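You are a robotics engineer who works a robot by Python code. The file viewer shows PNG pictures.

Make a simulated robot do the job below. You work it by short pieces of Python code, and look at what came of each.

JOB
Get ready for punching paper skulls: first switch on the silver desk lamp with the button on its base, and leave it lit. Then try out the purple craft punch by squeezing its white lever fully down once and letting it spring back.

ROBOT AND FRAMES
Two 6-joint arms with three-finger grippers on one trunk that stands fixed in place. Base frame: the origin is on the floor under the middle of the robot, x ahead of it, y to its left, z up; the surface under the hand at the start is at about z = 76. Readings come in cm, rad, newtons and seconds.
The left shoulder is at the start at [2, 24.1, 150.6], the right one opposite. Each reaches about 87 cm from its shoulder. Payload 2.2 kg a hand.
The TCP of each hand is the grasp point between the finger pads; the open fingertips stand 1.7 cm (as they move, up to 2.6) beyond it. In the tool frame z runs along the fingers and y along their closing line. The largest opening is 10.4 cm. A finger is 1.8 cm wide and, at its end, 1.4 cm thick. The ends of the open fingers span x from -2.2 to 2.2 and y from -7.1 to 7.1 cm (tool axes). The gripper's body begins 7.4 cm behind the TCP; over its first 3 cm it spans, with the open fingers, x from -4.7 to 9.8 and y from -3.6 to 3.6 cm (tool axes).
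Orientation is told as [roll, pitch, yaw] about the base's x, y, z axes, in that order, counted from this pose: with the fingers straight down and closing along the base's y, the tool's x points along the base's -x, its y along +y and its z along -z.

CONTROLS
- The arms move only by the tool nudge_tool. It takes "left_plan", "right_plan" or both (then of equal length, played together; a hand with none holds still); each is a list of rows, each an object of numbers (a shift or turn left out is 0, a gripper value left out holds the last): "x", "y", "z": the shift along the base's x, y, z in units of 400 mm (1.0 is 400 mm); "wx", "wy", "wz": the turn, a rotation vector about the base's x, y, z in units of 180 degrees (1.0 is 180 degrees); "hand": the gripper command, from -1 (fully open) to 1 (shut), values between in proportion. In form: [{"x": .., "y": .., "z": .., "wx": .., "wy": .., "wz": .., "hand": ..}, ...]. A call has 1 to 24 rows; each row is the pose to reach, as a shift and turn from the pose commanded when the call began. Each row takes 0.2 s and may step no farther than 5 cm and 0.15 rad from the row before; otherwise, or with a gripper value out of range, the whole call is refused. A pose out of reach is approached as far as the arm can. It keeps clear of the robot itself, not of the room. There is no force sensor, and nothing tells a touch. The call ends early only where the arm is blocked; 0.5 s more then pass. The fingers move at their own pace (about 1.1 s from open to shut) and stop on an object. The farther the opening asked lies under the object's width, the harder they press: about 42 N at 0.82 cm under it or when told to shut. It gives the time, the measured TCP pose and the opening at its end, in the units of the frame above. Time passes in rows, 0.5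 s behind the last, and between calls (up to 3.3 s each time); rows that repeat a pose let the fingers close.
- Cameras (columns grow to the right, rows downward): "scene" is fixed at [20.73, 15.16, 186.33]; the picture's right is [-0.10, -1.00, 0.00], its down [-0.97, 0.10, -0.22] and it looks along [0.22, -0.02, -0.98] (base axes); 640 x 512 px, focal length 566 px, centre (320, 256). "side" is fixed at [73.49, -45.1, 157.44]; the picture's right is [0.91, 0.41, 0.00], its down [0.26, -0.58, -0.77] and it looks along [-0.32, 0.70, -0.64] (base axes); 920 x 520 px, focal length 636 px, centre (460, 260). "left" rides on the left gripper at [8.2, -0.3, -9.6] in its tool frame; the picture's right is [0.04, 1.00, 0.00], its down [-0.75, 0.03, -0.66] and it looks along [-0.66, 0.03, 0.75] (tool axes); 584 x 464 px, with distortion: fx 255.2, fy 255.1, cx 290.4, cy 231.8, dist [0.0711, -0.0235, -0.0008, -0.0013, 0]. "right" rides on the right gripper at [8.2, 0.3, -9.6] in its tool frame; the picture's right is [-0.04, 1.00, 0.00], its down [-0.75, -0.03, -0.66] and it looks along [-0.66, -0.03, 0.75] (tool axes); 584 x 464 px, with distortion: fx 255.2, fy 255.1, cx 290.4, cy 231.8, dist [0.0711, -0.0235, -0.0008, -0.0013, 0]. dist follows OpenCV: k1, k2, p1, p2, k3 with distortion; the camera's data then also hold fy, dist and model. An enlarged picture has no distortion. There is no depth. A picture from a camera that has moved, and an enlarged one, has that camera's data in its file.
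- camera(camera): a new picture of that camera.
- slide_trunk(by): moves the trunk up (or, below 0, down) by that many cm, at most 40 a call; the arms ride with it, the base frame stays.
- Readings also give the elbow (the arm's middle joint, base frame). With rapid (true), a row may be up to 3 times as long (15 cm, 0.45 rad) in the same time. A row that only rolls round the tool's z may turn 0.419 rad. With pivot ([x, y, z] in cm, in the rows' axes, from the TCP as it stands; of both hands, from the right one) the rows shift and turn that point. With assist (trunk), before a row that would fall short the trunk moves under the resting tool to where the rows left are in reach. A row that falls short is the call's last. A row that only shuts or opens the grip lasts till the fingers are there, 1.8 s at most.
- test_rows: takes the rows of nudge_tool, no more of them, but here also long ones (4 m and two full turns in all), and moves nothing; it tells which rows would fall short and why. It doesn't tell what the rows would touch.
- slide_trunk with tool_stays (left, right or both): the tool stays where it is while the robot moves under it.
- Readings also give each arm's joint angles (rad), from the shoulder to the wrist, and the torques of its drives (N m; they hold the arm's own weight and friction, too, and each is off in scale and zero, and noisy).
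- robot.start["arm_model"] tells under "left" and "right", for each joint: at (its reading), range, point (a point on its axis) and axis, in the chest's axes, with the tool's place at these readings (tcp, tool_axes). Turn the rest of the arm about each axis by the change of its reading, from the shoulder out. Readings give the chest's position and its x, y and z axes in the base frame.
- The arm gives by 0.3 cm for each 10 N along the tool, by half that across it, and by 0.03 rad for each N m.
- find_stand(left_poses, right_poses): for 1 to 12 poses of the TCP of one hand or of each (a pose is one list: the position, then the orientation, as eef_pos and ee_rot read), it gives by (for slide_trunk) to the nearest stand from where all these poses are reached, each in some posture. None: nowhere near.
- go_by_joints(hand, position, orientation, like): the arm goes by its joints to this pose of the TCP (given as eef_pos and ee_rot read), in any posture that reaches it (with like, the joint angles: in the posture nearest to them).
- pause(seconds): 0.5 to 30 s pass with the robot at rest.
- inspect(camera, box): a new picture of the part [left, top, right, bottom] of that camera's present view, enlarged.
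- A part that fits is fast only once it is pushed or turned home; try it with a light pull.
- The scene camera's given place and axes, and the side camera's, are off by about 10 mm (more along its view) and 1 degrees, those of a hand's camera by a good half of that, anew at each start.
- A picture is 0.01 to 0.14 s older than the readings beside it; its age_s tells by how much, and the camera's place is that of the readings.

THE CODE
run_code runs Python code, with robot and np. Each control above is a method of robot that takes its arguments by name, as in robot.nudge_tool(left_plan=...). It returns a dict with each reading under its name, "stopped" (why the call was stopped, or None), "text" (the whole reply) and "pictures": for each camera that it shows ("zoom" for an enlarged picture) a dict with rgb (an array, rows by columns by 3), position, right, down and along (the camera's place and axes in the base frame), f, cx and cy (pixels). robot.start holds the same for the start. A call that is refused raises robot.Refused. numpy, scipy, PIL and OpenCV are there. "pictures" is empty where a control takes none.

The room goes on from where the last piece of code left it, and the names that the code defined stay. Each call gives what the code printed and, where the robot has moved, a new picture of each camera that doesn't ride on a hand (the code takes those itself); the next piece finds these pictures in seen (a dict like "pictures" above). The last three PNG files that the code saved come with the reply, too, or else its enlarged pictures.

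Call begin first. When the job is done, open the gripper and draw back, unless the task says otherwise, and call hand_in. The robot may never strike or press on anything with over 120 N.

Request:
begin()

```text
The code runs in /workdir/runs/start0.
time_s: 0.0
left_eef_pos: [31.36, 47.48, 114.16]
left_ee_rot: [0.0, 0.0, -0.001]
left_gripper_width: 10.42
left_joint angles: [-0.436, 1.513, 0.0, 2.016, 1.323, -1.204, 0.478]
left_joint torques: [8.56, 16.88, -0.02, 2.03, -0.06, 0.09, -0.05]
left_elbow: [4.03, 58.29, 147.62]
right_eef_pos: [51.6, -24.16, 111.64]
right_ee_rot: [0.001, 0.001, 0.0]
right_gripper_width: 10.4
right_joint angles: [0.515, 0.0, 0.0, 1.497, 0.0, -2.011, 0.0]
right_joint torques: [25.09, -0.48, 0.29, 5.84, 0.01, 0.04, -0.05]
right_elbow: [21.29, -23.99, 121.94]
trunk travel left (down, up): [-69.8, 4.4]
chest position: [0.01, -0.01, 150.48]
chest axes: [[1.0, 0.0, -0.0008], [0.0, 1.0, -0.0002], [0.0008, 0.0002, 1.0]]
at 0 s; pictures: scene, side
```

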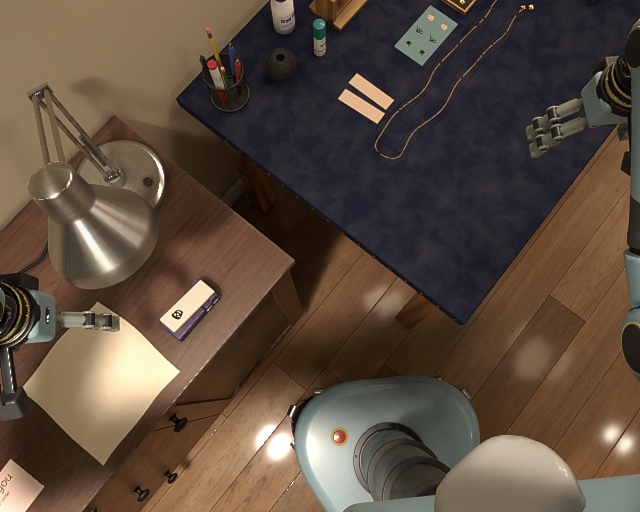

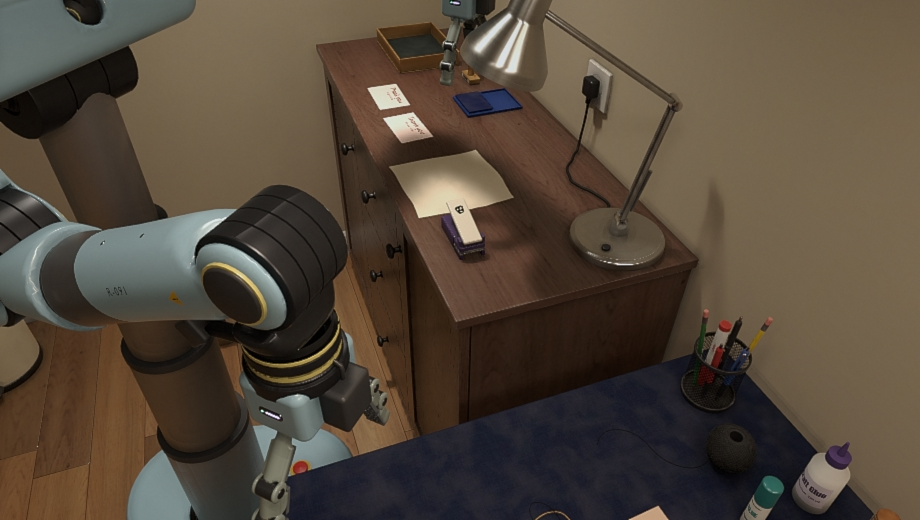

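```python
from PIL import Image
def save(p,name):
    Image.fromarray(p['rgb']).save(name)
r=robot.inspect(camera='scene',box=[80,120,200,230]); save(r['pictures']['zoom'],'z1.png'); z_sb=r['pictures']['zoom']
r=robot.inspect(camera='scene',box=[140,265,240,355]); save(r['pictures']['zoom'],'z2.png'); z_sp=r['pictures']['zoom']
r=robot.camera(camera='left'); save(r['pictures']['left'],'l.png'); L0=r['pictures']['left']
print({k:v for k,v in L0.items() if k!='rgb'})
print({k:v for k,v in z_sb.items() if k!='rgb'})
print(robot.start['arm_model'])
print(robot.start.keys())
```

```text
{'position': array([ 23.09,  47.2 , 123.98]), 'right': array([-3.930e-02,  9.992e-01, -8.000e-04]), 'down': array([0.7535, 0.0301, 0.6567]), 'along': array([ 0.6562,  0.0253, -0.7541]), 'f': 255.2, 'cx': 290.4, 'cy': 231.8, 'fy': 255.1, 'dist': array([ 0.0711, -0.0235, -0.0008, -0.0013,  0.    ]), 'model': 'radial', 'age_s': 0.048}
{'position': array([ 20.73,  15.16, 186.33]), 'right': array([-0.0977, -0.9952,  0.    ]), 'down': array([-0.971 ,  0.0953, -0.2191]), 'along': array([ 0.218 , -0.0214, -0.9757]), 'f': 2636.8, 'cx': 1157.8, 'cy': 633.0, 'age_s': 0.042}
{'left': {'at': [-0.43563, 1.5132, 0.0, 2.01638, 1.32279, -1.20393, 0.47892], 'range': [[-1.15192, 2.96706], [-0.40143, 2.56563], [0.0, 0.0], [0.03491, 2.51327], [-2.86234, 2.86234], [-2.00713, 2.00713], [-3.00197, 3.00197]], 'point': [[1.95, 16.99, 0.03], [1.95, 24.09, 0.03], [1.7, 34.37, -0.51], [3.88, 58.36, -3.04], [13.4, 56.74, -7.37], [31.25, 47.47, -15.08], [31.26, 47.47, -20.58]], 'axis': [[0.0, -1.0, -0.0002], [0.9067, 0.0001, -0.4217], [0.0, 0.0, 0.0], [-0.421, -0.0574, -0.9052], [-0.8287, 0.4302, 0.3581], [-0.4609, -0.8875, -0.0005], [-0.0008, -0.0002, 1.0]], 'slides': [False, False, False, False, False, False, False], 'tcp':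 [31.27, 47.47, -36.3], 'tool_axes': [[-1.0, 0.0001, -0.0008], [0.0001, 1.0, 0.0002], [0.0008, 0.0002, -1.0]]}, 'right': {'at': [0.51417, 0.0, 0.0, 1.49679, 0.0, -2.0101, 0.0], 'range': [[-1.15192, 2.96706], [-0.40143, 2.56563], [0.0, 0.0], [0.03491, 2.51327], [-2.86234, 2.86234], [-2.00713, 2.00713], [-3.00197, 3.00197]], 'point': [[1.95, -17.05, 0.02], [1.95, -24.15, 0.02], [7.02, -24.14, -8.94], [21.49, -24.14, -28.36], [31.96, -24.14, -26.79], [51.44, -24.14, -17.6], [51.45, -24.14, -23.1]], 'axis': [[0.0, -1.0, -0.0002], [-0.8705, 0.0001, -0.4922], [0.0, 0.0, 0.0], [0.0, -1.0, -0.0002], [0.9045, -0.0001, 0.4265], [0.0, -1.0, -0.0001], [0.0013, 0.0001, -1.0]], 'slides': [False, False, False, False, False, False, False], 'tcp': [51.47, -24.14, -38.82], 'tool_axes': [[-1.0, 0.0, -0.0013], [0.0, 1.0, 0.0001], [0.0013, 0.0001, -1.0]]}}
dict_keys(['stopped', 'text', 'time_s', 'left_eef_pos', 'left_ee_rot', 'left_gripper_width', 'left_joint angles', 'left_joint torques', 'left_elbow', 'right_eef_pos', 'right_ee_rot', 'right_gripper_width', 'right_joint angles', 'right_joint torques', 'right_elbow', 'trunk travel left (down, up)', 'chest position', 'chest axes', 'pictures', 'arm_model'])
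at 0 s; pictures: z1.png, z2.png, l.png
```

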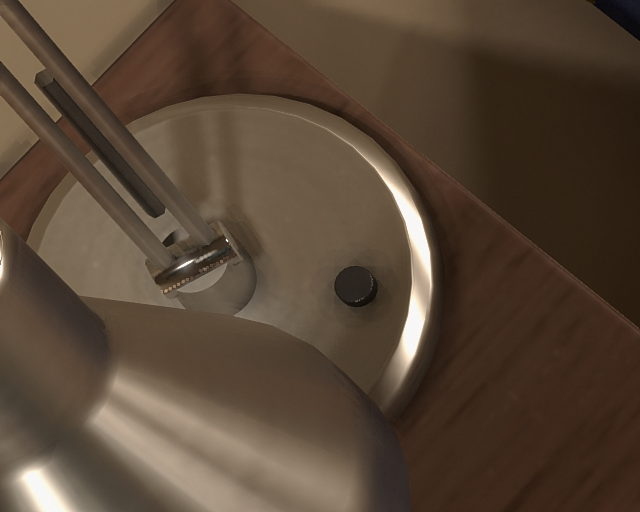

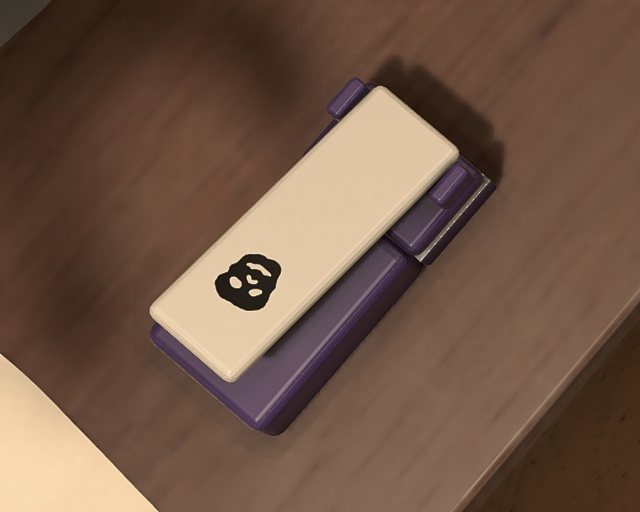

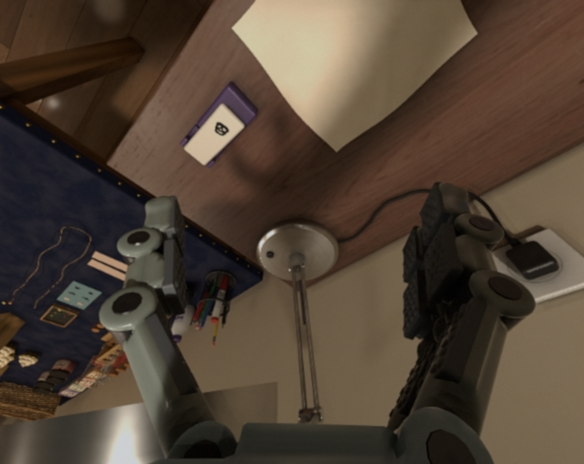

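```python
r=robot.inspect(camera='side',box=[555,185,685,285]); save(r['pictures']['zoom'],'z1.png'); z_db=r['pictures']['zoom']
r=robot.inspect(camera='side',box=[415,185,515,270]); save(r['pictures']['zoom'],'z2.png'); z_dp=r['pictures']['zoom']
r=robot.inspect(camera='side',box=[400,0,700,200]); save(r['pictures']['zoom'],'z3.png'); z_dl=r['pictures']['zoom']
print(z_db['rgb'].shape,z_dp['rgb'].shape,z_dl['rgb'].shape)
```

```text
(520, 920, 3) (520, 920, 3) (520, 920, 3)
at 0 s; pictures: z1.png, z2.png, z3.png
```

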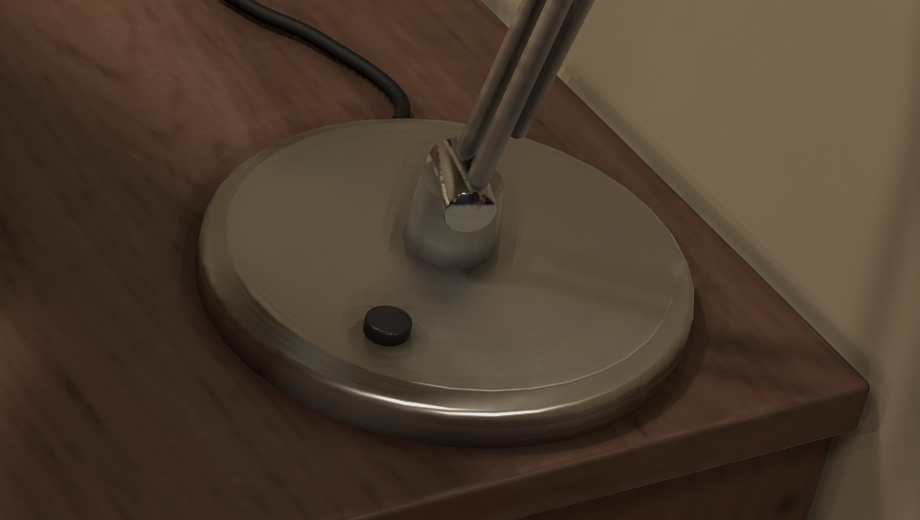

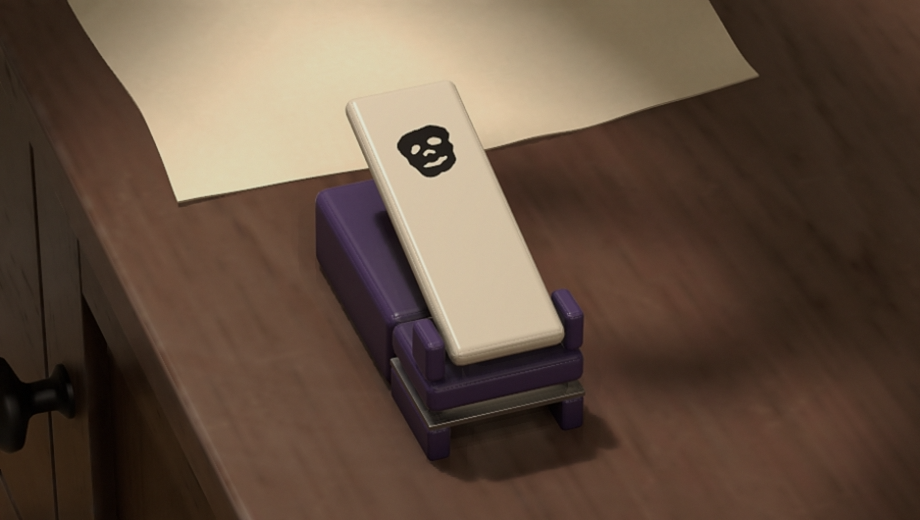

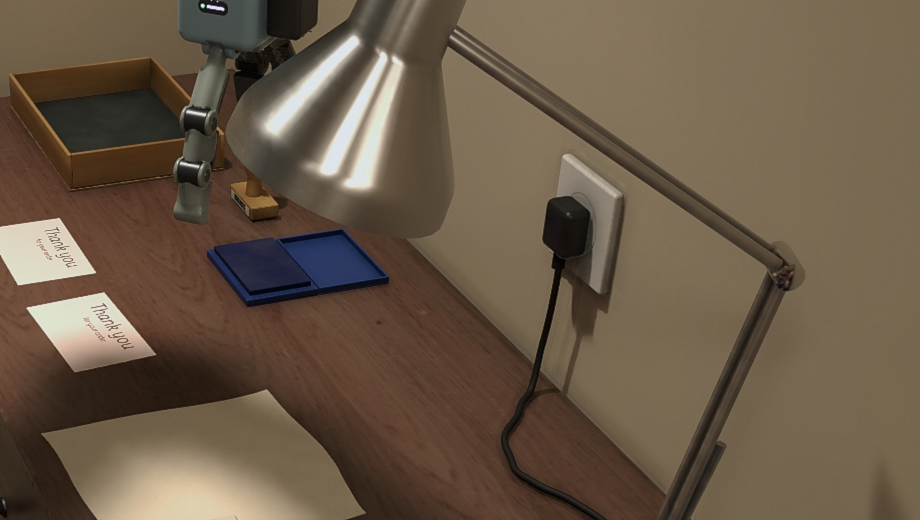

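```python
import cv2
def ray(p,u,v):
    if 'dist' in p and p.get('dist') is not None:
        K=np.array([[p['f'],0,p['cx']],[0,p.get('fy',p['f']),p['cy']],[0,0,1]])
        x,y=cv2.undistortPoints(np.array([[[u,v]]],float),K,np.array(p['dist'],float))[0,0]
    else:
        x=(u-p['cx'])/p['f']; y=(v-p['cy'])/p['f']
    d=np.array(p['along'])+x*np.array(p['right'])+y*np.array(p['down'])
    return np.array(p['position'],float),d/np.linalg.norm(d)
def tri(*obs):
    A=np.zeros((3,3));b=np.zeros(3);rs=[ray(*o) for o in obs]
    for o,d in rs:
        M=np.eye(3)-np.outer(d,d);A+=M;b+=M@o
    X=np.linalg.solve(A,b)
    return X.round(2),[round(float(np.linalg.norm(np.cross(X-o,d))),2) for o,d in rs]
def onz(p,u,v,z):
    o,d=ray(p,u,v);return (o+d*(z-o[2])/d[2]).round(2)
def proj(p,X):
    X=np.array(X,float)-p['position']
    c=np.array([X@p['right'],X@p['down'],X@p['along']])
    if 'dist' in p and p.get('dist') is not None:
        K=np.array([[p['f'],0,p['cx']],[0,p.get('fy',p['f']),p['cy']],[0,0,1]])
        return cv2.projectPoints(c[None],np.zeros(3),np.zeros(3),K,np.array(p['dist'],float))[0][0,0]
    return np.array([p['cx']+p['f']*c[0]/c[2],p['cy']+p['f']*c[1]/c[2]])
S0=robot.start['pictures']['scene'];D0=robot.start['pictures']['side']
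print('button',tri((z_sb,354,285),(z_db,387,320)),tri((z_sb,354,285),(z_db,387,320),(L0,270,254)))
print('lever free A',tri((z_sp,150,312),(z_dp,454,82)))
print('lever free B',tri((z_sp,231,381),(z_dp,347,103)))
print('lever hinge A',tri((z_sp,381,86),(z_dp,564,335)))
print('lever hinge B',tri((z_sp,459,153),(z_dp,456,358)))
print('skull',tri((z_sp,249,282),(z_dp,427,151)),tri((z_sp,249,282),(z_dp,427,151),(L0,221,128)))
print('dresser front corner',tri((S0,294,262),(D0,458,321)))
print('dresser back corner',tri((S0,115,116),(D0,697,259)))
print('paper corner',tri((S0,179,372),(D0,418,218)))
print('paper corner',tri((S0,101,302),(D0,514,197)))
print('lamp elbow',tri((S0,40,92),(D0,676,103)))
print('lamp pivot',tri((S0,115,177),(D0,620,219)))
print('table corner',tri((S0,177,100),(D0,712,350)))
```

```text
button (array([60.51, 43.58, 88.08]), [0.81, 0.81]) (array([60.63, 44.1 , 87.7 ]), [1.03, 0.66, 0.43])
lever free A (array([34.36, 41.17, 92.34]), [1.01, 1.01])
lever free B (array([32.05, 38.83, 92.45]), [0.94, 0.94])
lever hinge A (array([40.83, 34.53, 89.75]), [0.89, 0.89])
lever hinge B (array([38.51, 32.28, 89.82]), [0.89, 0.89])
skull (array([34.91, 38.28, 91.94]), [0.89, 0.89]) (array([34.83, 38.75, 91.4 ]), [1.03, 0.84, 0.31])
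dresser front corner (array([43.41, 18.37, 85.94]), [1.07, 1.07])
dresser back corner (array([75.56, 50.11, 85.43]), [0.78, 0.78])
paper corner (array([25.67, 39.75, 86.43]), [0.85, 0.85])
paper corner (array([39.56, 53.21, 86.49]), [1.22, 1.22])
lamp elbow (array([ 65.93,  51.52, 112.45]), [0.8, 0.8])
lamp pivot (array([61.12, 48.73, 90.6 ]), [1.04, 1.04])
table corner (array([82.45, 39.8 , 75.73]), [0.09, 0.09])
at 0 s; pictures: none, as the robot has not moved
```

```python
r=robot.inspect(camera='scene',box=[0,70,280,350]); save(r['pictures']['zoom'],'z1.png'); z_sl=r['pictures']['zoom']
r=robot.inspect(camera='side',box=[420,0,600,110]); save(r['pictures']['zoom'],'z2.png'); z_ds=r['pictures']['zoom']
r=robot.camera(camera='right'); save(r['pictures']['right'],'r.png'); R0=r['pictures']['right']
print(tri((S0,104,235),(D0,503,62)))
print(tri((S0,52,181),(D0,535,-15)))
```

```text
(array([ 41.45,  40.08, 119.36]), [0.62, 0.62])
(array([ 44.87,  41.63, 130.09]), [0.83, 0.83])
at 0 s; pictures: z1.png, z2.png, r.png
```

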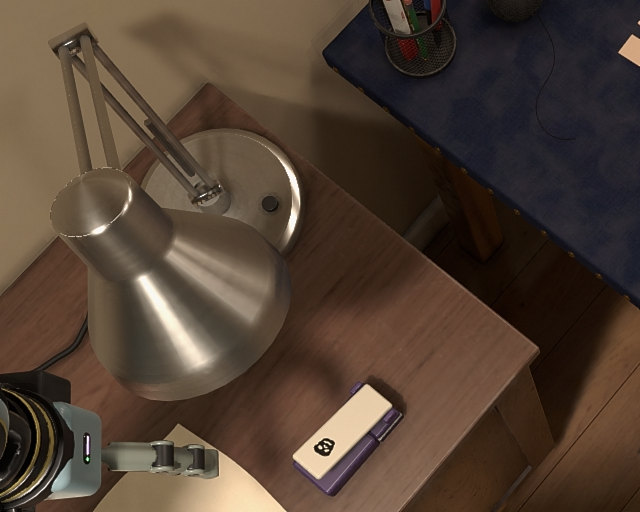

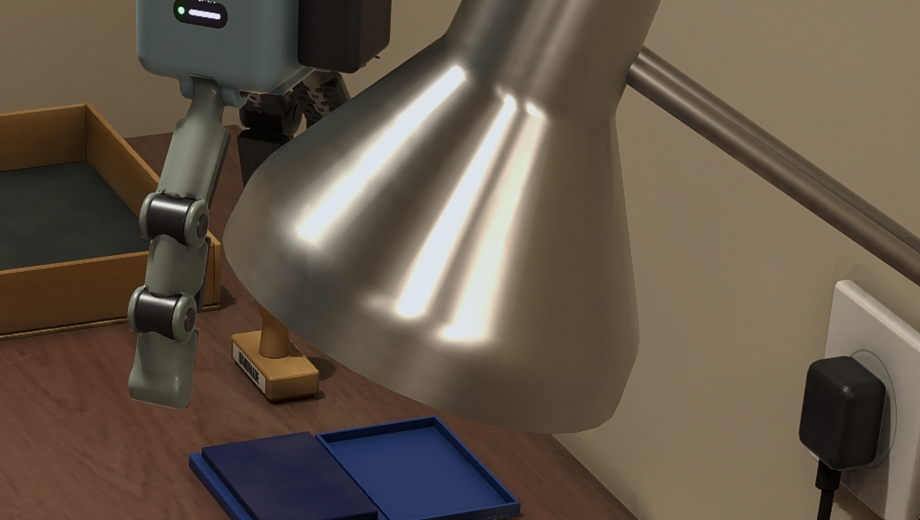

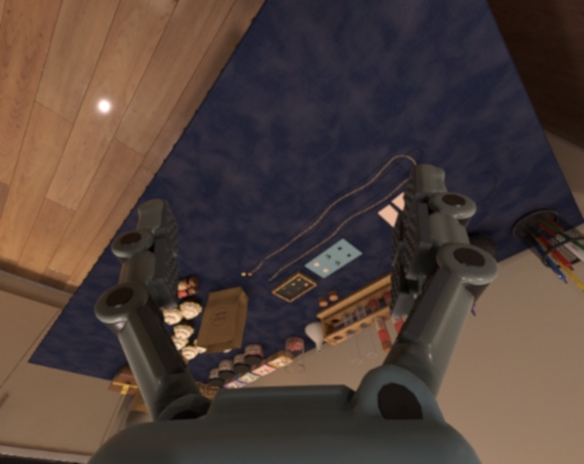

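```python
from scipy.spatial.transform import Rotation as Rot
from scipy.optimize import least_squares
np.set_printoptions(precision=3,suppress=True,linewidth=150)
AM=robot.start['arm_model']
R0tool=np.diag([-1.,1,-1])
def rpy2R(rpy): return Rot.from_euler('xyz',rpy).as_matrix()@R0tool
def R2rpy(R): return Rot.from_matrix(R@R0tool.T).as_euler('xyz')
def fk(side,q,chest=(0,0,150.48),cax=np.eye(3)):
    m=AM[side];R=np.eye(3);t=np.zeros(3);pts=[];axs=[]
    for i in range(7):
        p=np.array(m['point'][i]);a=np.array(m['axis'][i])
        pts.append(R@p+t);axs.append(R@a)
        if np.linalg.norm(a)>0:
            Ri=Rot.from_rotvec(a/np.linalg.norm(a)*(q[i]-m['at'][i])).as_matrix()
            t=R@(p-Ri@p)+t;R=R@Ri
    tcp=R@np.array(m['tcp'])+t;Rt=R@np.array(m['tool_axes']).T
    C=np.array(cax).T;c=np.array(chest)
    return C@tcp+c,C@Rt,np.array(pts)@C.T+c,np.array(axs)@C.T
idx=[0,1,3,4,5,6]
def ik(side,p,R,q0,chest=(0,0,150.48),cax=np.eye(3)):
    rg=np.array(AM[side]['range'])[idx]
    def full(x):
        q=np.zeros(7);q[idx]=x;return q
    def f(x):
        t,Rt,_,_=fk(side,full(x),chest,cax)
        return np.r_[t-p,20*Rot.from_matrix(Rt@R.T).as_rotvec()]
    s=least_squares(f,np.clip(np.array(q0)[idx],rg[:,0]+1e-3,rg[:,1]-1e-3),bounds=(rg[:,0],rg[:,1]),max_nfev=60)
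    return full(s.x),np.linalg.norm(s.fun)
def toolR(tilt,az,roll=0):
    # fingers point down, tilted by tilt toward azimuth az; roll 0: camera below/behind, 180: camera above
    return Rot.from_euler('z',az,degrees=True).as_matrix()@Rot.from_euler('y',-tilt,degrees=True).as_matrix()@R0tool@Rot.from_euler('z',roll,degrees=True).as_matrix()
q=robot.start['left_joint angles']
print(fk('left',q)[:3])
btn=np.array([60.6,44,87.8])
for dz in (-20,-30,-40):
  for tilt,az in ((30,70),(30,90),(40,60),(40,90),(45,45)):
    for roll in (0,90,180,-90):
        R=toolR(tilt,az,roll);p=btn-R[:,2]*2.5+[0,0,1]
        best=None
        for q0 in ([.5,.1,0,1.3,0,-1.2,0],[.5,.1,0,1.3,1,-1.2,2],[.5,.1,0,1.3,-1,-1.2,-2]):
            qq,e=ik('left',p,R,q0,(0,0,150.48+dz))
            if best is None or e<best[1]-1e-3: best=(qq,e)
        qq,e=best;pts=fk('left',qq,(0,0,150.48+dz))[2]
        if roll in (0,180): print(dz,tilt,az,roll,qq,round(e,2),'elbow',pts[3].round(0),'wrist',pts[5].round(0))
R=toolR(40,70,180)
print(robot.find_stand(left_poses=[list(btn-R[:,2]*2.5)+list(R2rpy(R))])['text'])
```

```text
(array([ 31.254,  47.478, 114.163]), array([[-1.   ,  0.001,  0.   ],
       [ 0.001,  1.   ,  0.   ],
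       [-0.   ,  0.   , -1.   ]]), array([[  1.95 ,  16.99 , 150.51 ],
       [  1.95 ,  24.09 , 150.51 ],
       [  1.699,  34.37 , 149.968],
       [  3.876,  58.36 , 147.433],
       [ 13.395,  56.744, 143.099],
       [ 31.246,  47.481, 135.383],
       [ 31.253,  47.48 , 129.883]]))
-20 30 70 0 [ 0.658  0.173  0.     1.118 -0.333 -1.55   1.098] 0.0 elbow [ 25.  30. 106.] wrist [ 57.  33. 109.]
-20 30 70 180 [ 0.659  0.173  0.     1.118 -0.333 -1.55  -2.043] 0.0 elbow [ 25.  30. 106.] wrist [ 57.  33. 109.]
-20 30 90 0 [ 0.822  0.139  0.     0.83  -0.426 -1.599  1.446] 0.0 elbow [ 29.  29. 110.] wrist [ 61.  32. 109.]
-20 30 90 180 [ 0.823  0.139  0.     0.83  -0.426 -1.598 -1.695] 0.0 elbow [ 29.  29. 110.] wrist [ 61.  32. 109.]
-20 40 60 0 [ 0.521  0.145  0.     1.281 -0.452 -1.412  0.982] 0.0 elbow [ 22.  29. 103.] wrist [ 53.  31. 107.]
-20 40 60 180 [ 0.521  0.145  0.     1.28  -0.452 -1.412 -2.16 ] 0.0 elbow [ 22.  29. 103.] wrist [ 53.  31. 107.]
-20 40 90 0 [ 0.813  0.079  0.     0.781 -0.642 -1.554  1.512] 0.0 elbow [ 29.  27. 109.] wrist [ 61.  29. 107.]
-20 40 90 180 [ 0.813  0.079  0.     0.78  -0.642 -1.554 -1.63 ] 0.0 elbow [ 29.  27. 109.] wrist [ 61.  29. 107.]
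-20 45 45 0 [ 0.383  0.196  0.     1.442 -0.351 -1.249  0.778] 0.0 elbow [ 17.  31. 100.] wrist [ 49.  32. 106.]
-20 45 45 180 [ 0.383  0.196  0.     1.442 -0.351 -1.249 -2.363] 0.0 elbow [ 17.  31. 100.] wrist [ 49.  32. 106.]
-30 30 70 0 [ 0.742  0.192  0.     1.291 -0.331 -1.786  0.995] 0.0 elbow [27. 31. 98.] wrist [ 57.  33. 109.]
-30 30 70 180 [ 0.742  0.192  0.     1.291 -0.331 -1.785 -2.147] 0.0 elbow [27. 31. 98.] wrist [ 57.  33. 109.]
-30 30 90 0 [ 0.876  0.153  0.     1.046 -0.438 -1.837  1.319] 0.0 elbow [ 30.  29. 101.] wrist [ 61.  32. 109.]
-30 30 90 180 [ 0.876  0.153  0.     1.046 -0.438 -1.837 -1.822] 0.0 elbow [ 30.  29. 101.] wrist [ 61.  32. 109.]
-30 40 60 0 [ 0.606  0.165  0.     1.463 -0.429 -1.646  0.853] 0.0 elbow [24. 30. 94.] wrist [ 53.  31. 107.]
-30 40 60 180 [ 0.606  0.165  0.     1.463 -0.429 -1.646 -2.289] 0.0 elbow [24. 30. 94.] wrist [ 53.  31. 107.]
-30 40 90 0 [ 0.845  0.088  0.     1.037 -0.654 -1.779  1.331] 0.0 elbow [ 30.  27. 100.] wrist [ 61.  29. 107.]
-30 40 90 180 [ 0.845  0.088  0.     1.036 -0.654 -1.779 -1.81 ] 0.0 elbow [ 30.  27. 100.] wrist [ 61.  29. 107.]
-30 45 45 0 [ 0.472  0.229  0.     1.629 -0.297 -1.503  0.67 ] 0.0 elbow [20. 32. 92.] wrist [ 49.  32. 106.]
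-30 45 45 180 [ 0.472  0.229  0.     1.629 -0.298 -1.503 -2.471] 0.0 elbow [20. 32. 92.] wrist [ 49.  32. 106.]
-40 30 70 0 [ 0.893  0.2    0.     1.353 -0.362 -1.972  0.891] 0.0 elbow [30. 31. 92.] wrist [ 57.  33. 109.]
-40 30 70 180 [ 0.893  0.2    0.     1.353 -0.362 -1.972 -2.251] 0.0 elbow [30. 31. 92.] wrist [ 57.  33. 109.]
-40 30 90 0 [ 1.01   0.158  0.     1.116 -0.485 -2.007  1.203] 0.08 elbow [32. 30. 95.] wrist [ 61.  32. 109.]
-40 30 90 180 [1.01  0.158 0.    1.115 2.657 2.007 1.203] 0.08 elbow [32. 30. 95.] wrist [ 61.  32. 109.]
-40 40 60 0 [ 0.757  0.177  0.     1.544 -0.441 -1.844  0.73 ] 0.0 elbow [27. 30. 88.] wrist [ 53.  31. 107.]
-40 40 60 180 [ 0.757  0.176  0.     1.543 -0.442 -1.843 -2.411] 0.0 elbow [27. 30. 88.] wrist [ 53.  31. 107.]
-40 40 90 0 [ 0.964  0.093  0.     1.136 -0.699 -1.942  1.18 ] 0.0 elbow [32. 27. 94.] wrist [ 61.  29. 107.]
-40 40 90 180 [ 0.965  0.093  0.     1.136 -0.699 -1.942 -1.962] 0.0 elbow [32. 27. 94.] wrist [ 61.  29. 107.]
-40 45 45 0 [ 0.632  0.249  0.     1.72  -0.278 -1.728  0.567] 0.0 elbow [24. 33. 85.] wrist [ 49.  32. 106.]
-40 45 45 180 [ 0.632  0.249  0.     1.72  -0.278 -1.728 -2.575] 0.0 elbow [24. 33. 85.] wrist [ 49.  32. 106.]
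by: -40.0
at 0 s; pictures: scene, side
```

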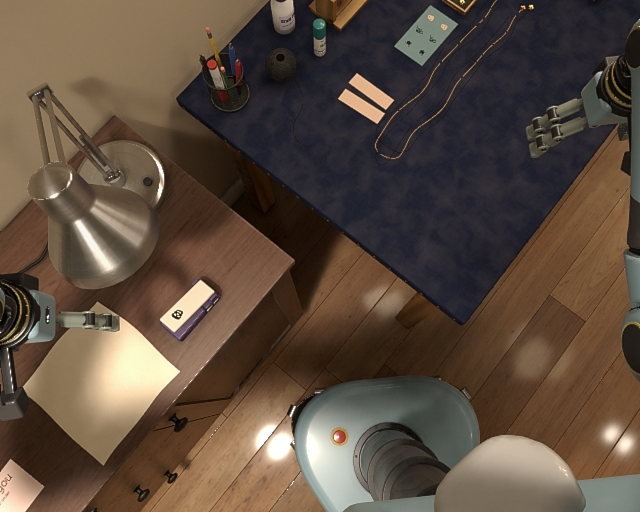

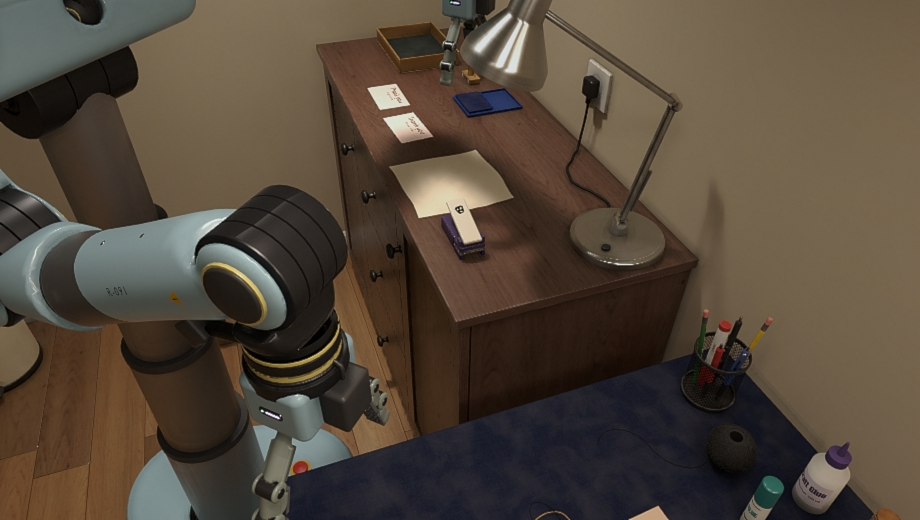

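```python
from scipy.spatial import cKDTree
def seg(a,b,n=20): return np.linspace(np.array(a,float),np.array(b,float),n)
def shade_pts(c,top,prof=((0,7.4),(2,7.4),(9,3.2),(15,3.2))):
    c=np.array(c,float);a=np.array(top)-c;a/=np.linalg.norm(a)
    u=np.cross(a,[0,1,0]);u/=np.linalg.norm(u);v=np.cross(a,u);P=[]
    for h in np.linspace(0,prof[-1][0],16):
        r=np.interp(h,[p[0] for p in prof],[p[1] for p in prof])
        for t in np.linspace(0,2*np.pi,48,endpoint=False): P.append(c+a*h+r*(u*np.cos(t)+v*np.sin(t)))
    return np.array(P)
SH=shade_pts([40.6,39.9,117],[45,41.8,130])
OBS={'shade':cKDTree(SH),'lamparm':cKDTree(np.r_[seg([61.1,49.2,87],[61.1,49.2,91]),seg([61.1,49.2,90.5],[65.9,52,112.3],40),seg([65.9,52,112.3],[46,43,125],40)]),
     'punch':cKDTree(np.r_[seg([34.3,41.6,92],[40.8,35,89.5]),seg([32,39.3,92],[38.5,32.7,89.5])])}
def spheres(side,q,chest,cax=np.eye(3),open_=True):
    t,R,P,A=fk(side,q,chest,cax);S=[]
    for p in seg(P[1],P[3],10): S.append((*p,6,0))
    S.append((*P[3],7,1))
    e=P[5]+A[4]*((P[3]-P[5])@A[4])
    for p in seg(e,P[5],12): S.append((*p,5,2))
    S.append((*P[5],6,3))
    for p in seg(P[5],t-R[:,2]*11,5): S.append((*p,5.2,4))
    S.append((*(t+R@[7.5,0,-10.5]),3.5,5))
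    w=6.2 if open_ else 0.7
    for s in (-1,1):
        for p in seg([0,s*3,-7.4],[0,s*max(w,2.5),-3],4).tolist()+seg([0,s*max(w,2.5),-3],[0,s*w,1],4).tolist(): S.append((*(t+R@p),1.5,6))
    return np.array(S)
names=['upper','elbow','fore','wrist','body','cam','finger']
def clear(side,q,chest,cax=np.eye(3),open_=True):
    S=spheres(side,q,chest,cax,open_);out={}
    for k,T in OBS.items():
        d=T.query(S[:,:3])[0]-S[:,3];i=d.argmin();out[k]=(round(float(d[i]),1),names[int(S[i,4])])
    m=(S[:,0]+S[:,1]+S[:,3]*1.4>62)&(S[:,0]-S[:,1]-S[:,3]*1.4<25)
    if m.any():
        d=(S[:,2]-S[:,3]-85.8)[m];out['top']=(round(float(d.min()),1),names[int(S[m][d.argmin(),4])])
    return out
state=dict(robot.start)
def upd(r):
    global state
    if 'left_eef_pos' in r: state=r
    return r
def cur():
    return np.array(state['left_eef_pos'],float),rpy2R(state['left_ee_rot'])
def sim(wps,dz=None,open_=True,n=4,q=None,p0=None,R0=None):
    q=np.array(state['left_joint angles']) if q is None else q
    ch=np.array(state['chest position']) if dz is None else np.array([0,0,150.48+dz])
    cax=np.array(state['chest axes'])
    if p0 is None: p0,R0=cur()
    for p1,R1 in wps:
        rv=Rot.from_matrix(R1@R0.T).as_rotvec()
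        for s in np.linspace(0,1,n+1)[1:]:
            p=p0+(np.array(p1)-p0)*s;R=Rot.from_rotvec(rv*s).as_matrix()@R0
            q,e=ik('left',p,R,q,ch,cax)
            print(p.round(1),q.round(2),round(e,2),'elb',fk('left',q,ch,cax)[2][3].round(0),clear('left',q,ch,cax,open_))
        p0,R0=np.array(p1,float),R1
    return q
im=S0['rgb'].copy();im2=D0['rgb'].copy()
for p in SH[::3]:
    cv2.circle(im,tuple(int(x) for x in proj(S0,p)),0,(0,255,0),-1);cv2.circle(im2,tuple(int(x) for x in proj(D0,p)),0,(0,255,0),-1)
Image.fromarray(np.hstack([im[100:330,0:230],im2[0:230,400:630]])).resize((1380,690)).save('o.png')
print(clear('left',state['left_joint angles'],state['chest position']))
Rd=rpy2R([0,0,0])
q=sim([([25,47.5,108],Rd),([22,40,101],Rd),([22,24,101],Rd)])
```

```text
{'shade': (1.1, 'finger'), 'lamparm': (10.2, 'body'), 'punch': (19.8, 'finger'), 'top': (25.9, 'finger')}
[ 29.8  47.5 112.6] [-0.54  1.57  0.    2.02  1.32 -1.11  0.51] 0.36 elb [  5.  58. 149.] {'shade': (1.5, 'body'), 'lamparm': (11.3, 'body'), 'punch': (18.2, 'finger'), 'top': (24.2, 'finger')}
[ 28.2  47.5 111.1] [-0.6   1.57  0.    2.03  1.28 -1.06  0.54] 0.71 elb [  4.  58. 149.] {'shade': (2.0, 'body'), 'lamparm': (12.4, 'body'), 'punch': (16.7, 'finger'), 'top': (22.4, 'finger')}
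[ 26.6  47.5 109.5] [-0.66  1.57  0.    2.04  1.24 -1.02  0.56] 0.97 elb [  4.  58. 149.] {'shade': (2.7, 'body'), 'lamparm': (13.4, 'wrist'), 'punch': (15.4, 'finger'), 'top': (20.7, 'finger')}
[ 25.   47.5 108. ] [-0.73  1.57  0.    2.04  1.19 -0.97  0.59] 1.13 elb [  4.  58. 148.] {'shade': (3.9, 'body'), 'lamparm': (14.4, 'wrist'), 'punch': (14.3, 'finger'), 'top': (19.1, 'finger')}
[ 24.2  45.6 106.2] [-0.8   1.57  0.    2.08  1.1  -0.9   0.68] 0.1 elb [  4.  58. 148.] {'shade': (4.9, 'body'), 'lamparm': (15.9, 'wrist'), 'punch': (13.8, 'finger'), 'top': (17.9, 'finger')}
[ 23.5  43.8 104.5] [-0.62  1.21  0.    2.1   0.95 -1.2   0.53] 0.0 elb [ -3.  56. 139.] {'shade': (5.3, 'body'), 'lamparm': (16.5, 'wrist'), 'punch': (12.9, 'finger'), 'top': (16.2, 'finger')}
[ 22.8  41.9 102.8] [-0.58  1.02  0.    2.1   0.83 -1.32  0.46] 0.0 elb [ -5.  53. 134.] {'shade': (5.7, 'body'), 'lamparm': (17.3, 'wrist'), 'punch': (12.4, 'finger'), 'top': (14.4, 'finger')}
[ 22.  40. 101.] [-0.55  0.87  0.    2.1   0.72 -1.4   0.4 ] 0.0 elb [ -7.  50. 130.] {'shade': (5.9, 'wrist'), 'lamparm': (18.3, 'wrist'), 'punch': (12.4, 'finger'), 'top': (12.7, 'finger')}
[ 22.  36. 101.] [-0.5   0.66  0.    2.16  0.57 -1.55  0.35] 0.0 elb [ -8.  45. 125.] {'shade': (6.4, 'wrist'), 'lamparm': (19.2, 'wrist'), 'punch': (11.6, 'finger'), 'top': (12.7, 'finger')}
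[ 22.  32. 101.] [-0.46  0.45  0.    2.2   0.4  -1.68  0.26] 0.0 elb [ -9.  39. 121.] {'shade': (7.5, 'wrist'), 'lamparm': (20.5, 'wrist'), 'punch': (11.4, 'finger'), 'top': (12.7, 'finger')}
[ 22.  28. 101.] [-0.44  0.23  0.    2.22  0.21 -1.77  0.14] 0.0 elb [ -9.  32. 119.] {'shade': (9.4, 'wrist'), 'lamparm': (22.4, 'wrist'), 'punch': (12.3, 'finger')}
[ 22.  24. 101.] [-0.43 -0.    0.    2.23 -0.   -1.8  -0.  ] 0.0 elb [-10.  24. 118.] {'shade': (11.7, 'wrist'), 'lamparm': (24.7, 'wrist'), 'punch': (14.2, 'finger')}
at 0 s; pictures: o.png
```

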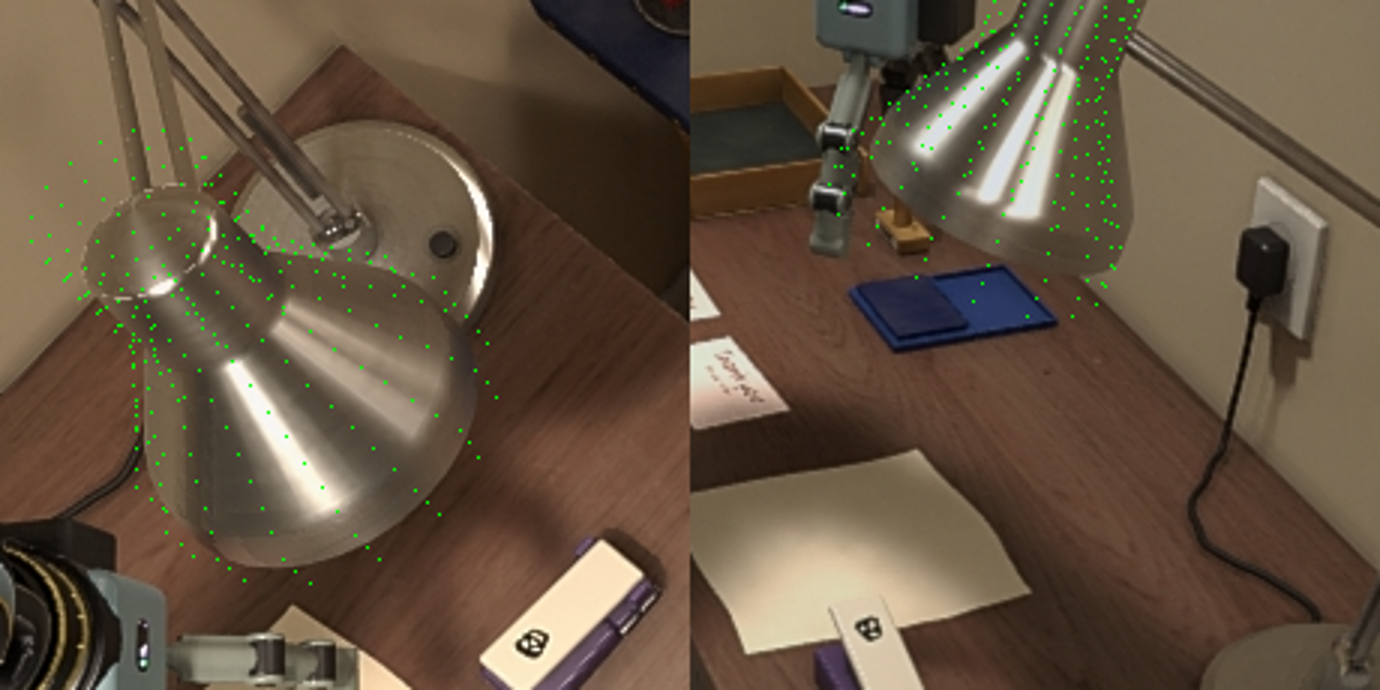

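```python
cmd={'p':np.array(robot.start['left_eef_pos'],float),'R':rpy2R([0,0,0])}
def rows_for(wps,step=2.0,astep=0.08,hand=None):
    p0,R0=cmd['p'].copy(),cmd['R'].copy();out=[]
    for p1,R1 in wps:
        p1=np.array(p1,float);rv=Rot.from_matrix(R1@R0.T).as_rotvec()
        n=max(1,int(np.ceil(max(np.linalg.norm(p1-p0)/step,np.linalg.norm(rv)/astep)-1e-6)))
        for s in np.linspace(0,1,n+1)[1:]:
            out.append((p0+(p1-p0)*s,Rot.from_rotvec(rv*s).as_matrix()@R0))
        p0,R0=p1,R1
    return out
def torows(poses,hand=None):
    rows=[]
    for p,R in poses:
        d=(p-cmd['p'])/40;w=Rot.from_matrix(R@cmd['R'].T).as_rotvec()/np.pi
        row=dict(x=float(d[0]),y=float(d[1]),z=float(d[2]),wx=float(w[0]),wy=float(w[1]),wz=float(w[2]))
        if hand is not None: row['hand']=hand
        rows.append(row)
    return rows
def show(r):
    print('stopped',r['stopped'],'t',r['time_s'],'pos',r['left_eef_pos'],'rot',r['left_ee_rot'],'w',r['left_gripper_width'],'\n q',r['left_joint angles'],'tq',r['left_joint torques'],'chest',r['chest position'],'cmd',cmd['p'])
def move(wps,step=2.0,astep=0.08,hand=None,quiet=False):
    poses=rows_for(wps,step,astep)
    while poses:
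        ch,poses=poses[:24],poses[24:]
        r=upd(robot.nudge_tool(left_plan=torows(ch,hand)))
        if r['stopped']:
            print(r['text']);cmd['p'],cmd['R']=cur();return r
        cmd['p'],cmd['R']=ch[-1][0].copy(),ch[-1][1].copy()
    if not quiet: show(r)
    return r
def test(wps,step=4,astep=0.14):
    print(robot.test_rows(left_plan=torows(rows_for(wps,step,astep)[:24]))['text'])
def cam(c='left',name=None):
    p=robot.camera(camera=c)['pictures'][c]
    if name: save(p,name)
    return p
def zoom(c,box,name=None):
    p=robot.inspect(camera=c,box=[int(b) for b in box])['pictures']['zoom']
    if name: save(p,name)
    return p
wps=[([28,46.3,113],Rd),([24,44,110],Rd),([21.5,41,104],Rd)]
q=sim(wps,n=2)
test(wps,2)
```

```text
[ 29.7  46.9 113.6] [-0.51  1.57  0.    2.05  1.32 -1.14  0.53] 0.58 elb [  5.  58. 149.] {'shade': (1.6, 'body'), 'lamparm': (11.0, 'body'), 'punch': (19.0, 'finger'), 'top': (25.0, 'finger')}
[ 28.   46.3 113. ] [-0.55  1.57  0.    2.08  1.29 -1.14  0.58] 1.19 elb [  5.  58. 149.] {'shade': (1.6, 'body'), 'lamparm': (11.9, 'body'), 'punch': (18.3, 'finger'), 'top': (24.2, 'finger')}
[ 26.   45.2 111.5] [-0.62  1.57  0.    2.13  1.21 -1.1   0.65] 1.39 elb [  4.  58. 149.] {'shade': (2.4, 'body'), 'lamparm': (13.6, 'body'), 'punch': (17.1, 'finger'), 'top': (22.5, 'finger')}
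[ 24.  44. 110.] [-0.7   1.57  0.    2.18  1.13 -1.06  0.73] 1.42 elb [  4.  58. 149.] {'shade': (3.6, 'body'), 'lamparm': (15.2, 'wrist'), 'punch': (16.4, 'finger'), 'top': (20.9, 'finger')}
[ 22.8  42.5 107. ] [-0.82  1.57  0.    2.19  1.01 -0.94  0.81] 0.09 elb [  4.  58. 148.] {'shade': (5.8, 'body'), 'lamparm': (17.4, 'wrist'), 'punch': (15.5, 'finger'), 'top': (18.7, 'finger')}
[ 21.5  41.  104. ] [-0.65  1.11  0.    2.17  0.85 -1.27  0.56] 0.0 elb [ -5.  55. 137.] {'shade': (6.9, 'body'), 'lamparm': (18.6, 'wrist'), 'punch': (14.4, 'finger'), 'top': (15.7, 'finger')}
left hand would fall short: row 1, 2, 3, 4, 5, 6, 7 (row 1: the arm can't take that pose from this posture; short by 1.6 cm and 0.0 rad; another posture of the arm reaches the last pose; with assist the robot looks for a place from which the rows are in reach)
at 0 s; pictures: scene, side
```

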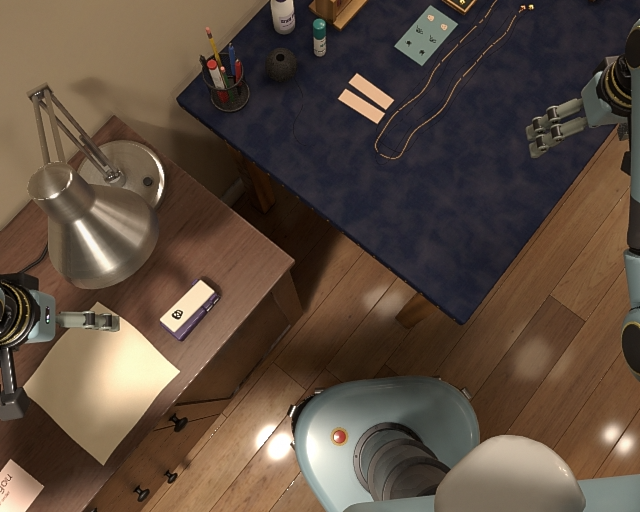

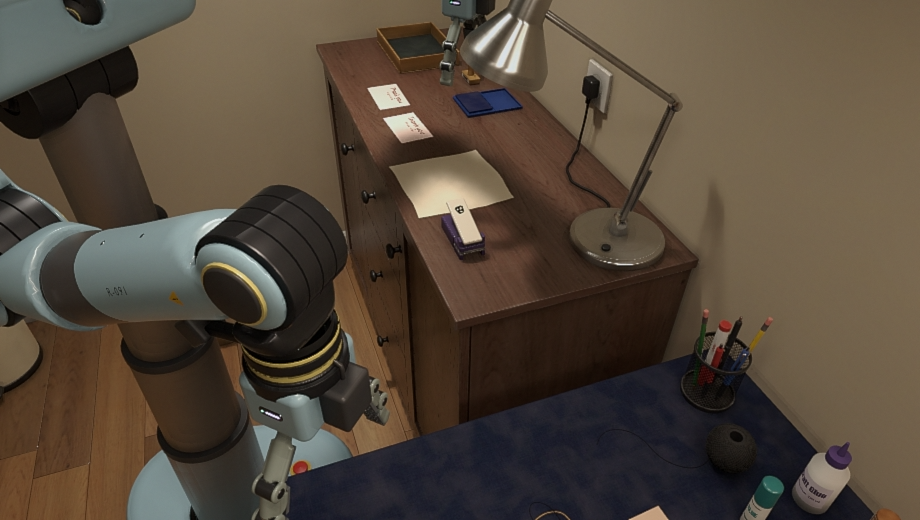

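```python
q0=np.array(state['left_joint angles']);ch=np.array(state['chest position'])
off=cmd['p']-(fk('left',q0,ch)[2][5]+[0,0,-21.22])
def wp_from(qa):
    qq=q0.copy();qq[[0,1,3]]=qa
    return fk('left',qq,ch)[2][5]+[0,0,-21.22]+off
path=[]
for a,b,n in (([-0.436,1.513,2.016],[-0.66,1.40,2.06],5),([-0.66,1.40,2.06],[-0.66,1.05,2.15],4)):
    for s in np.linspace(0,1,n+1)[1:]: path.append((wp_from(np.array(a)+(np.array(b)-a)*s),Rd))
q=sim(path,n=1)
test(path,3)
```

```text
[ 30.3  47.2 112.5] [-0.46  1.46  0.    2.02  1.26 -1.21  0.48] 0.0 elb [  3.  58. 146.] {'shade': (1.3, 'body'), 'lamparm': (11.0, 'body'), 'punch': (18.1, 'finger'), 'top': (24.2, 'finger')}
[ 29.2  46.9 110.8] [-0.51  1.44  0.    2.03  1.22 -1.18  0.5 ] 0.0 elb [  3.  58. 145.] {'shade': (1.5, 'body'), 'lamparm': (12.0, 'body'), 'punch': (16.6, 'finger'), 'top': (22.5, 'finger')}
[ 28.   46.6 109.3] [-0.55  1.42  0.    2.04  1.18 -1.14  0.51] 0.0 elb [  2.  58. 145.] {'shade': (2.0, 'body'), 'lamparm': (13.1, 'body'), 'punch': (15.3, 'finger'), 'top': (21.0, 'finger')}
[ 26.7  46.2 107.8] [-0.6   1.41  0.    2.05  1.13 -1.11  0.53] 0.0 elb [  1.  58. 144.] {'shade': (2.9, 'body'), 'lamparm': (13.9, 'wrist'), 'punch': (14.2, 'finger'), 'top': (19.5, 'finger')}
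[ 25.4  45.9 106.4] [-0.65  1.39  0.    2.06  1.09 -1.09  0.55] 0.0 elb [  1.  58. 144.] {'shade': (4.1, 'body'), 'lamparm': (15.0, 'wrist'), 'punch': (13.5, 'finger'), 'top': (18.1, 'finger')}
[ 24.1  44.8 105.3] [-0.65  1.3   0.    2.08  1.01 -1.13  0.55] 0.0 elb [ -1.  57. 141.] {'shade': (4.9, 'body'), 'lamparm': (16.0, 'wrist'), 'punch': (13.1, 'finger'), 'top': (17.0, 'finger')}
[ 22.9  43.7 104.2] [-0.65  1.22  0.    2.1   0.94 -1.18  0.54] 0.0 elb [ -3.  56. 139.] {'shade': (5.9, 'body'), 'lamparm': (17.1, 'wrist'), 'punch': (13.0, 'finger'), 'top': (15.9, 'finger')}
[ 21.8  42.4 103.3] [-0.65  1.13  0.    2.13  0.87 -1.22  0.53] 0.0 elb [ -4.  55. 137.] {'shade': (6.7, 'body'), 'lamparm': (18.2, 'wrist'), 'punch': (13.3, 'finger'), 'top': (15.0, 'finger')}
[ 20.8  41.  102.5] [-0.65  1.05  0.    2.15  0.8  -1.27  0.52] 0.0 elb [ -6.  54. 135.] {'shade': (7.6, 'wrist'), 'lamparm': (19.3, 'wrist'), 'punch': (13.9, 'finger'), 'top': (14.2, 'finger')}
every row is in reach
at 0 s; pictures: scene, side
```

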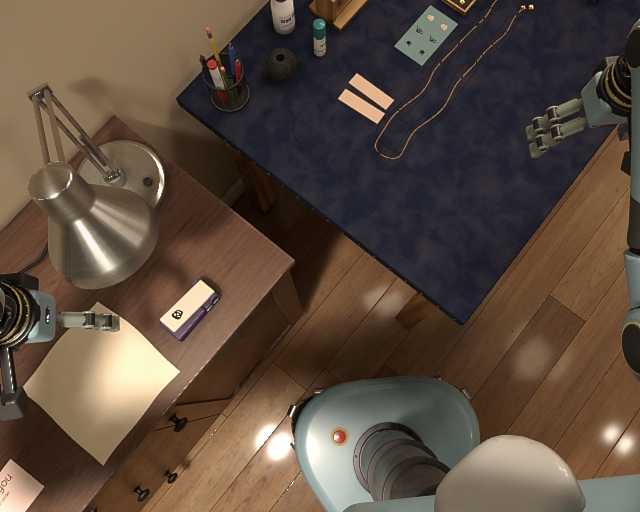

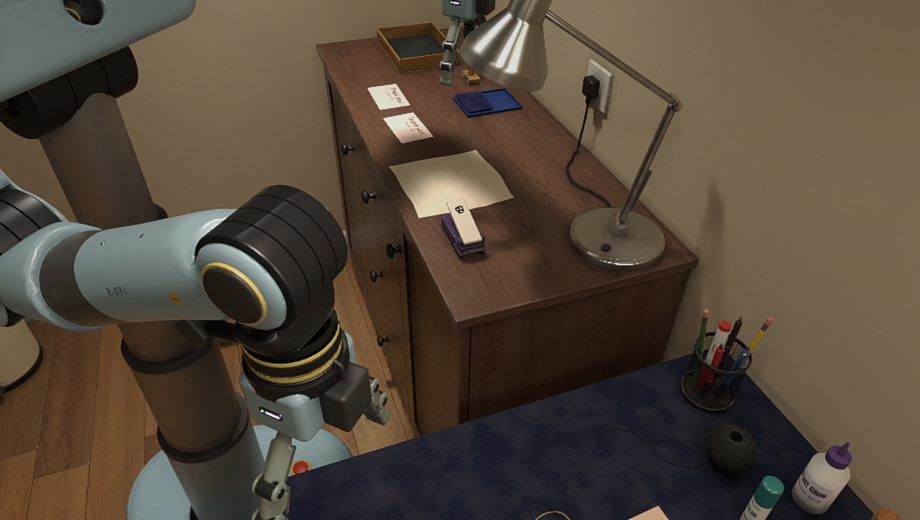

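```python
r=move(path,step=1.1)
L1=cam('left','l.png')
```

```text
stopped None t 4.0 pos [20.74, 41.11, 102.61] rot [0.0, 0.0, -0.001] w 10.42 
 q [-0.66, 1.052, 0.0, 2.15, 0.803, -1.267, 0.522] tq [3.61, 12.31, 0.29, 6.3, -0.12, -0.04, -0.07] chest [-0.03, -0.03, 150.47] cmd [ 20.778  41.035 102.477]
at 4 s; pictures: scene, side, l.png
```

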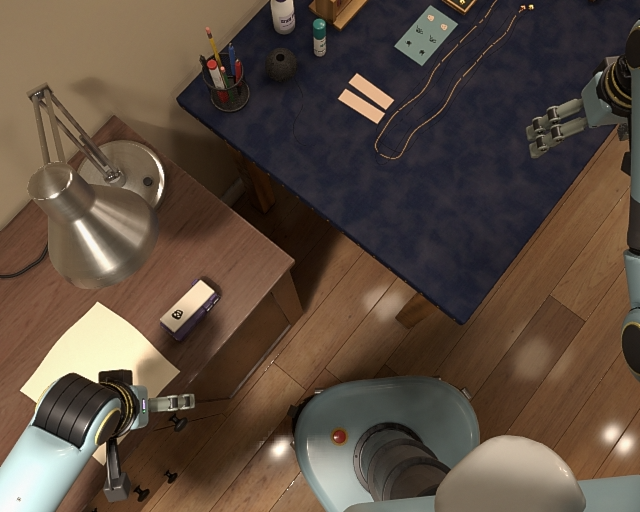

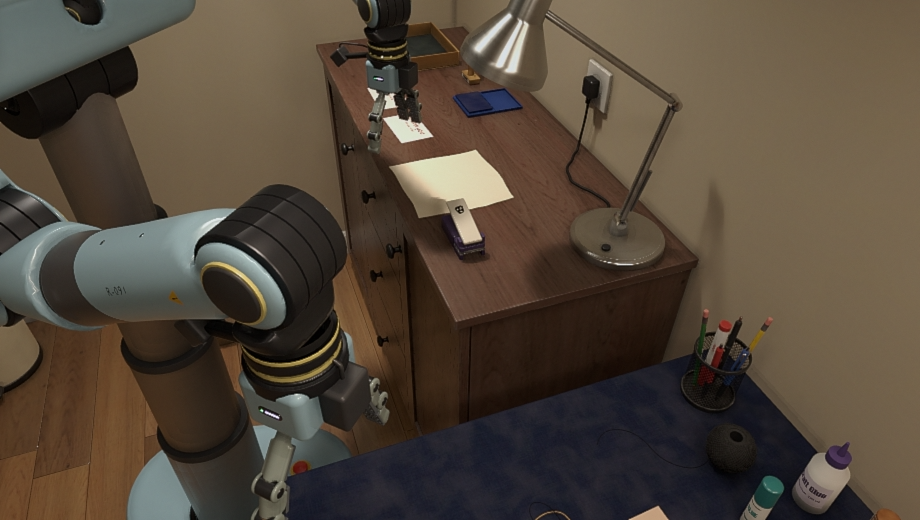

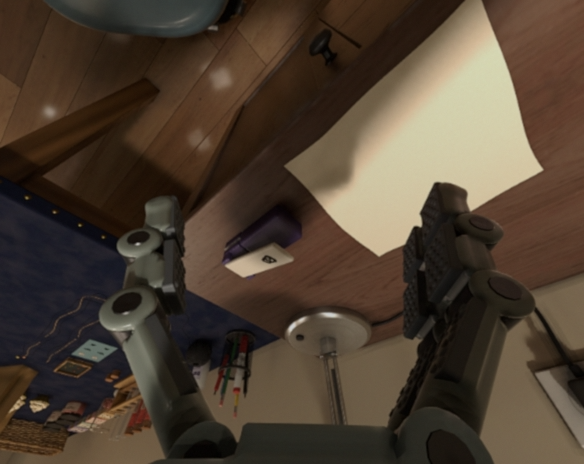

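```python
A_p=zoom('left',[205,195,315,285],'z1.png');A_b=zoom('left',[275,290,385,375],'z2.png')
wps=[([21,32,101],Rd),([24,22,100],Rd)]
q=sim(wps,n=2)
r=move(wps,step=1.5)
L2=cam('left','l.png')
```

```text
[ 20.9  36.6 101.8] [-0.55  0.75  0.    2.19  0.62 -1.51  0.41] 0.0 elb [ -9.  47. 128.] {'shade': (7.5, 'wrist'), 'lamparm': (20.0, 'wrist'), 'punch': (13.1, 'finger'), 'top': (13.5, 'finger')}
[ 21.  32. 101.] [-0.49  0.46  0.    2.21  0.41 -1.66  0.27] 0.0 elb [-10.  39. 122.] {'shade': (8.4, 'wrist'), 'lamparm': (21.5, 'wrist'), 'punch': (12.1, 'finger')}
[ 22.5  27.  100.5] [-0.42  0.16  0.    2.2   0.15 -1.77  0.1 ] 0.0 elb [ -9.  30. 118.] {'shade': (9.4, 'wrist'), 'lamparm': (22.6, 'wrist'), 'punch': (12.1, 'finger')}
[ 24.  22. 100.] [-0.37 -0.11  0.    2.15 -0.1  -1.78 -0.06] 0.0 elb [ -8.  20. 118.] {'shade': (11.5, 'wrist'), 'lamparm': (24.6, 'wrist'), 'punch': (13.9, 'finger')}
stopped None t 7.3 pos [23.98, 21.98, 100.06] rot [0.0, 0.0, -0.001] w 10.42 
 q [-0.375, -0.112, 0.0, 2.155, -0.106, -1.778, -0.065] tq [4.23, -0.33, 0.41, 9.43, -0.16, 0.14, 0.0] chest [0.09, 0.04, 150.62] cmd [ 24.  22. 100.]
at 7 s; pictures: scene, side, z1.png, z2.png, l.png
```

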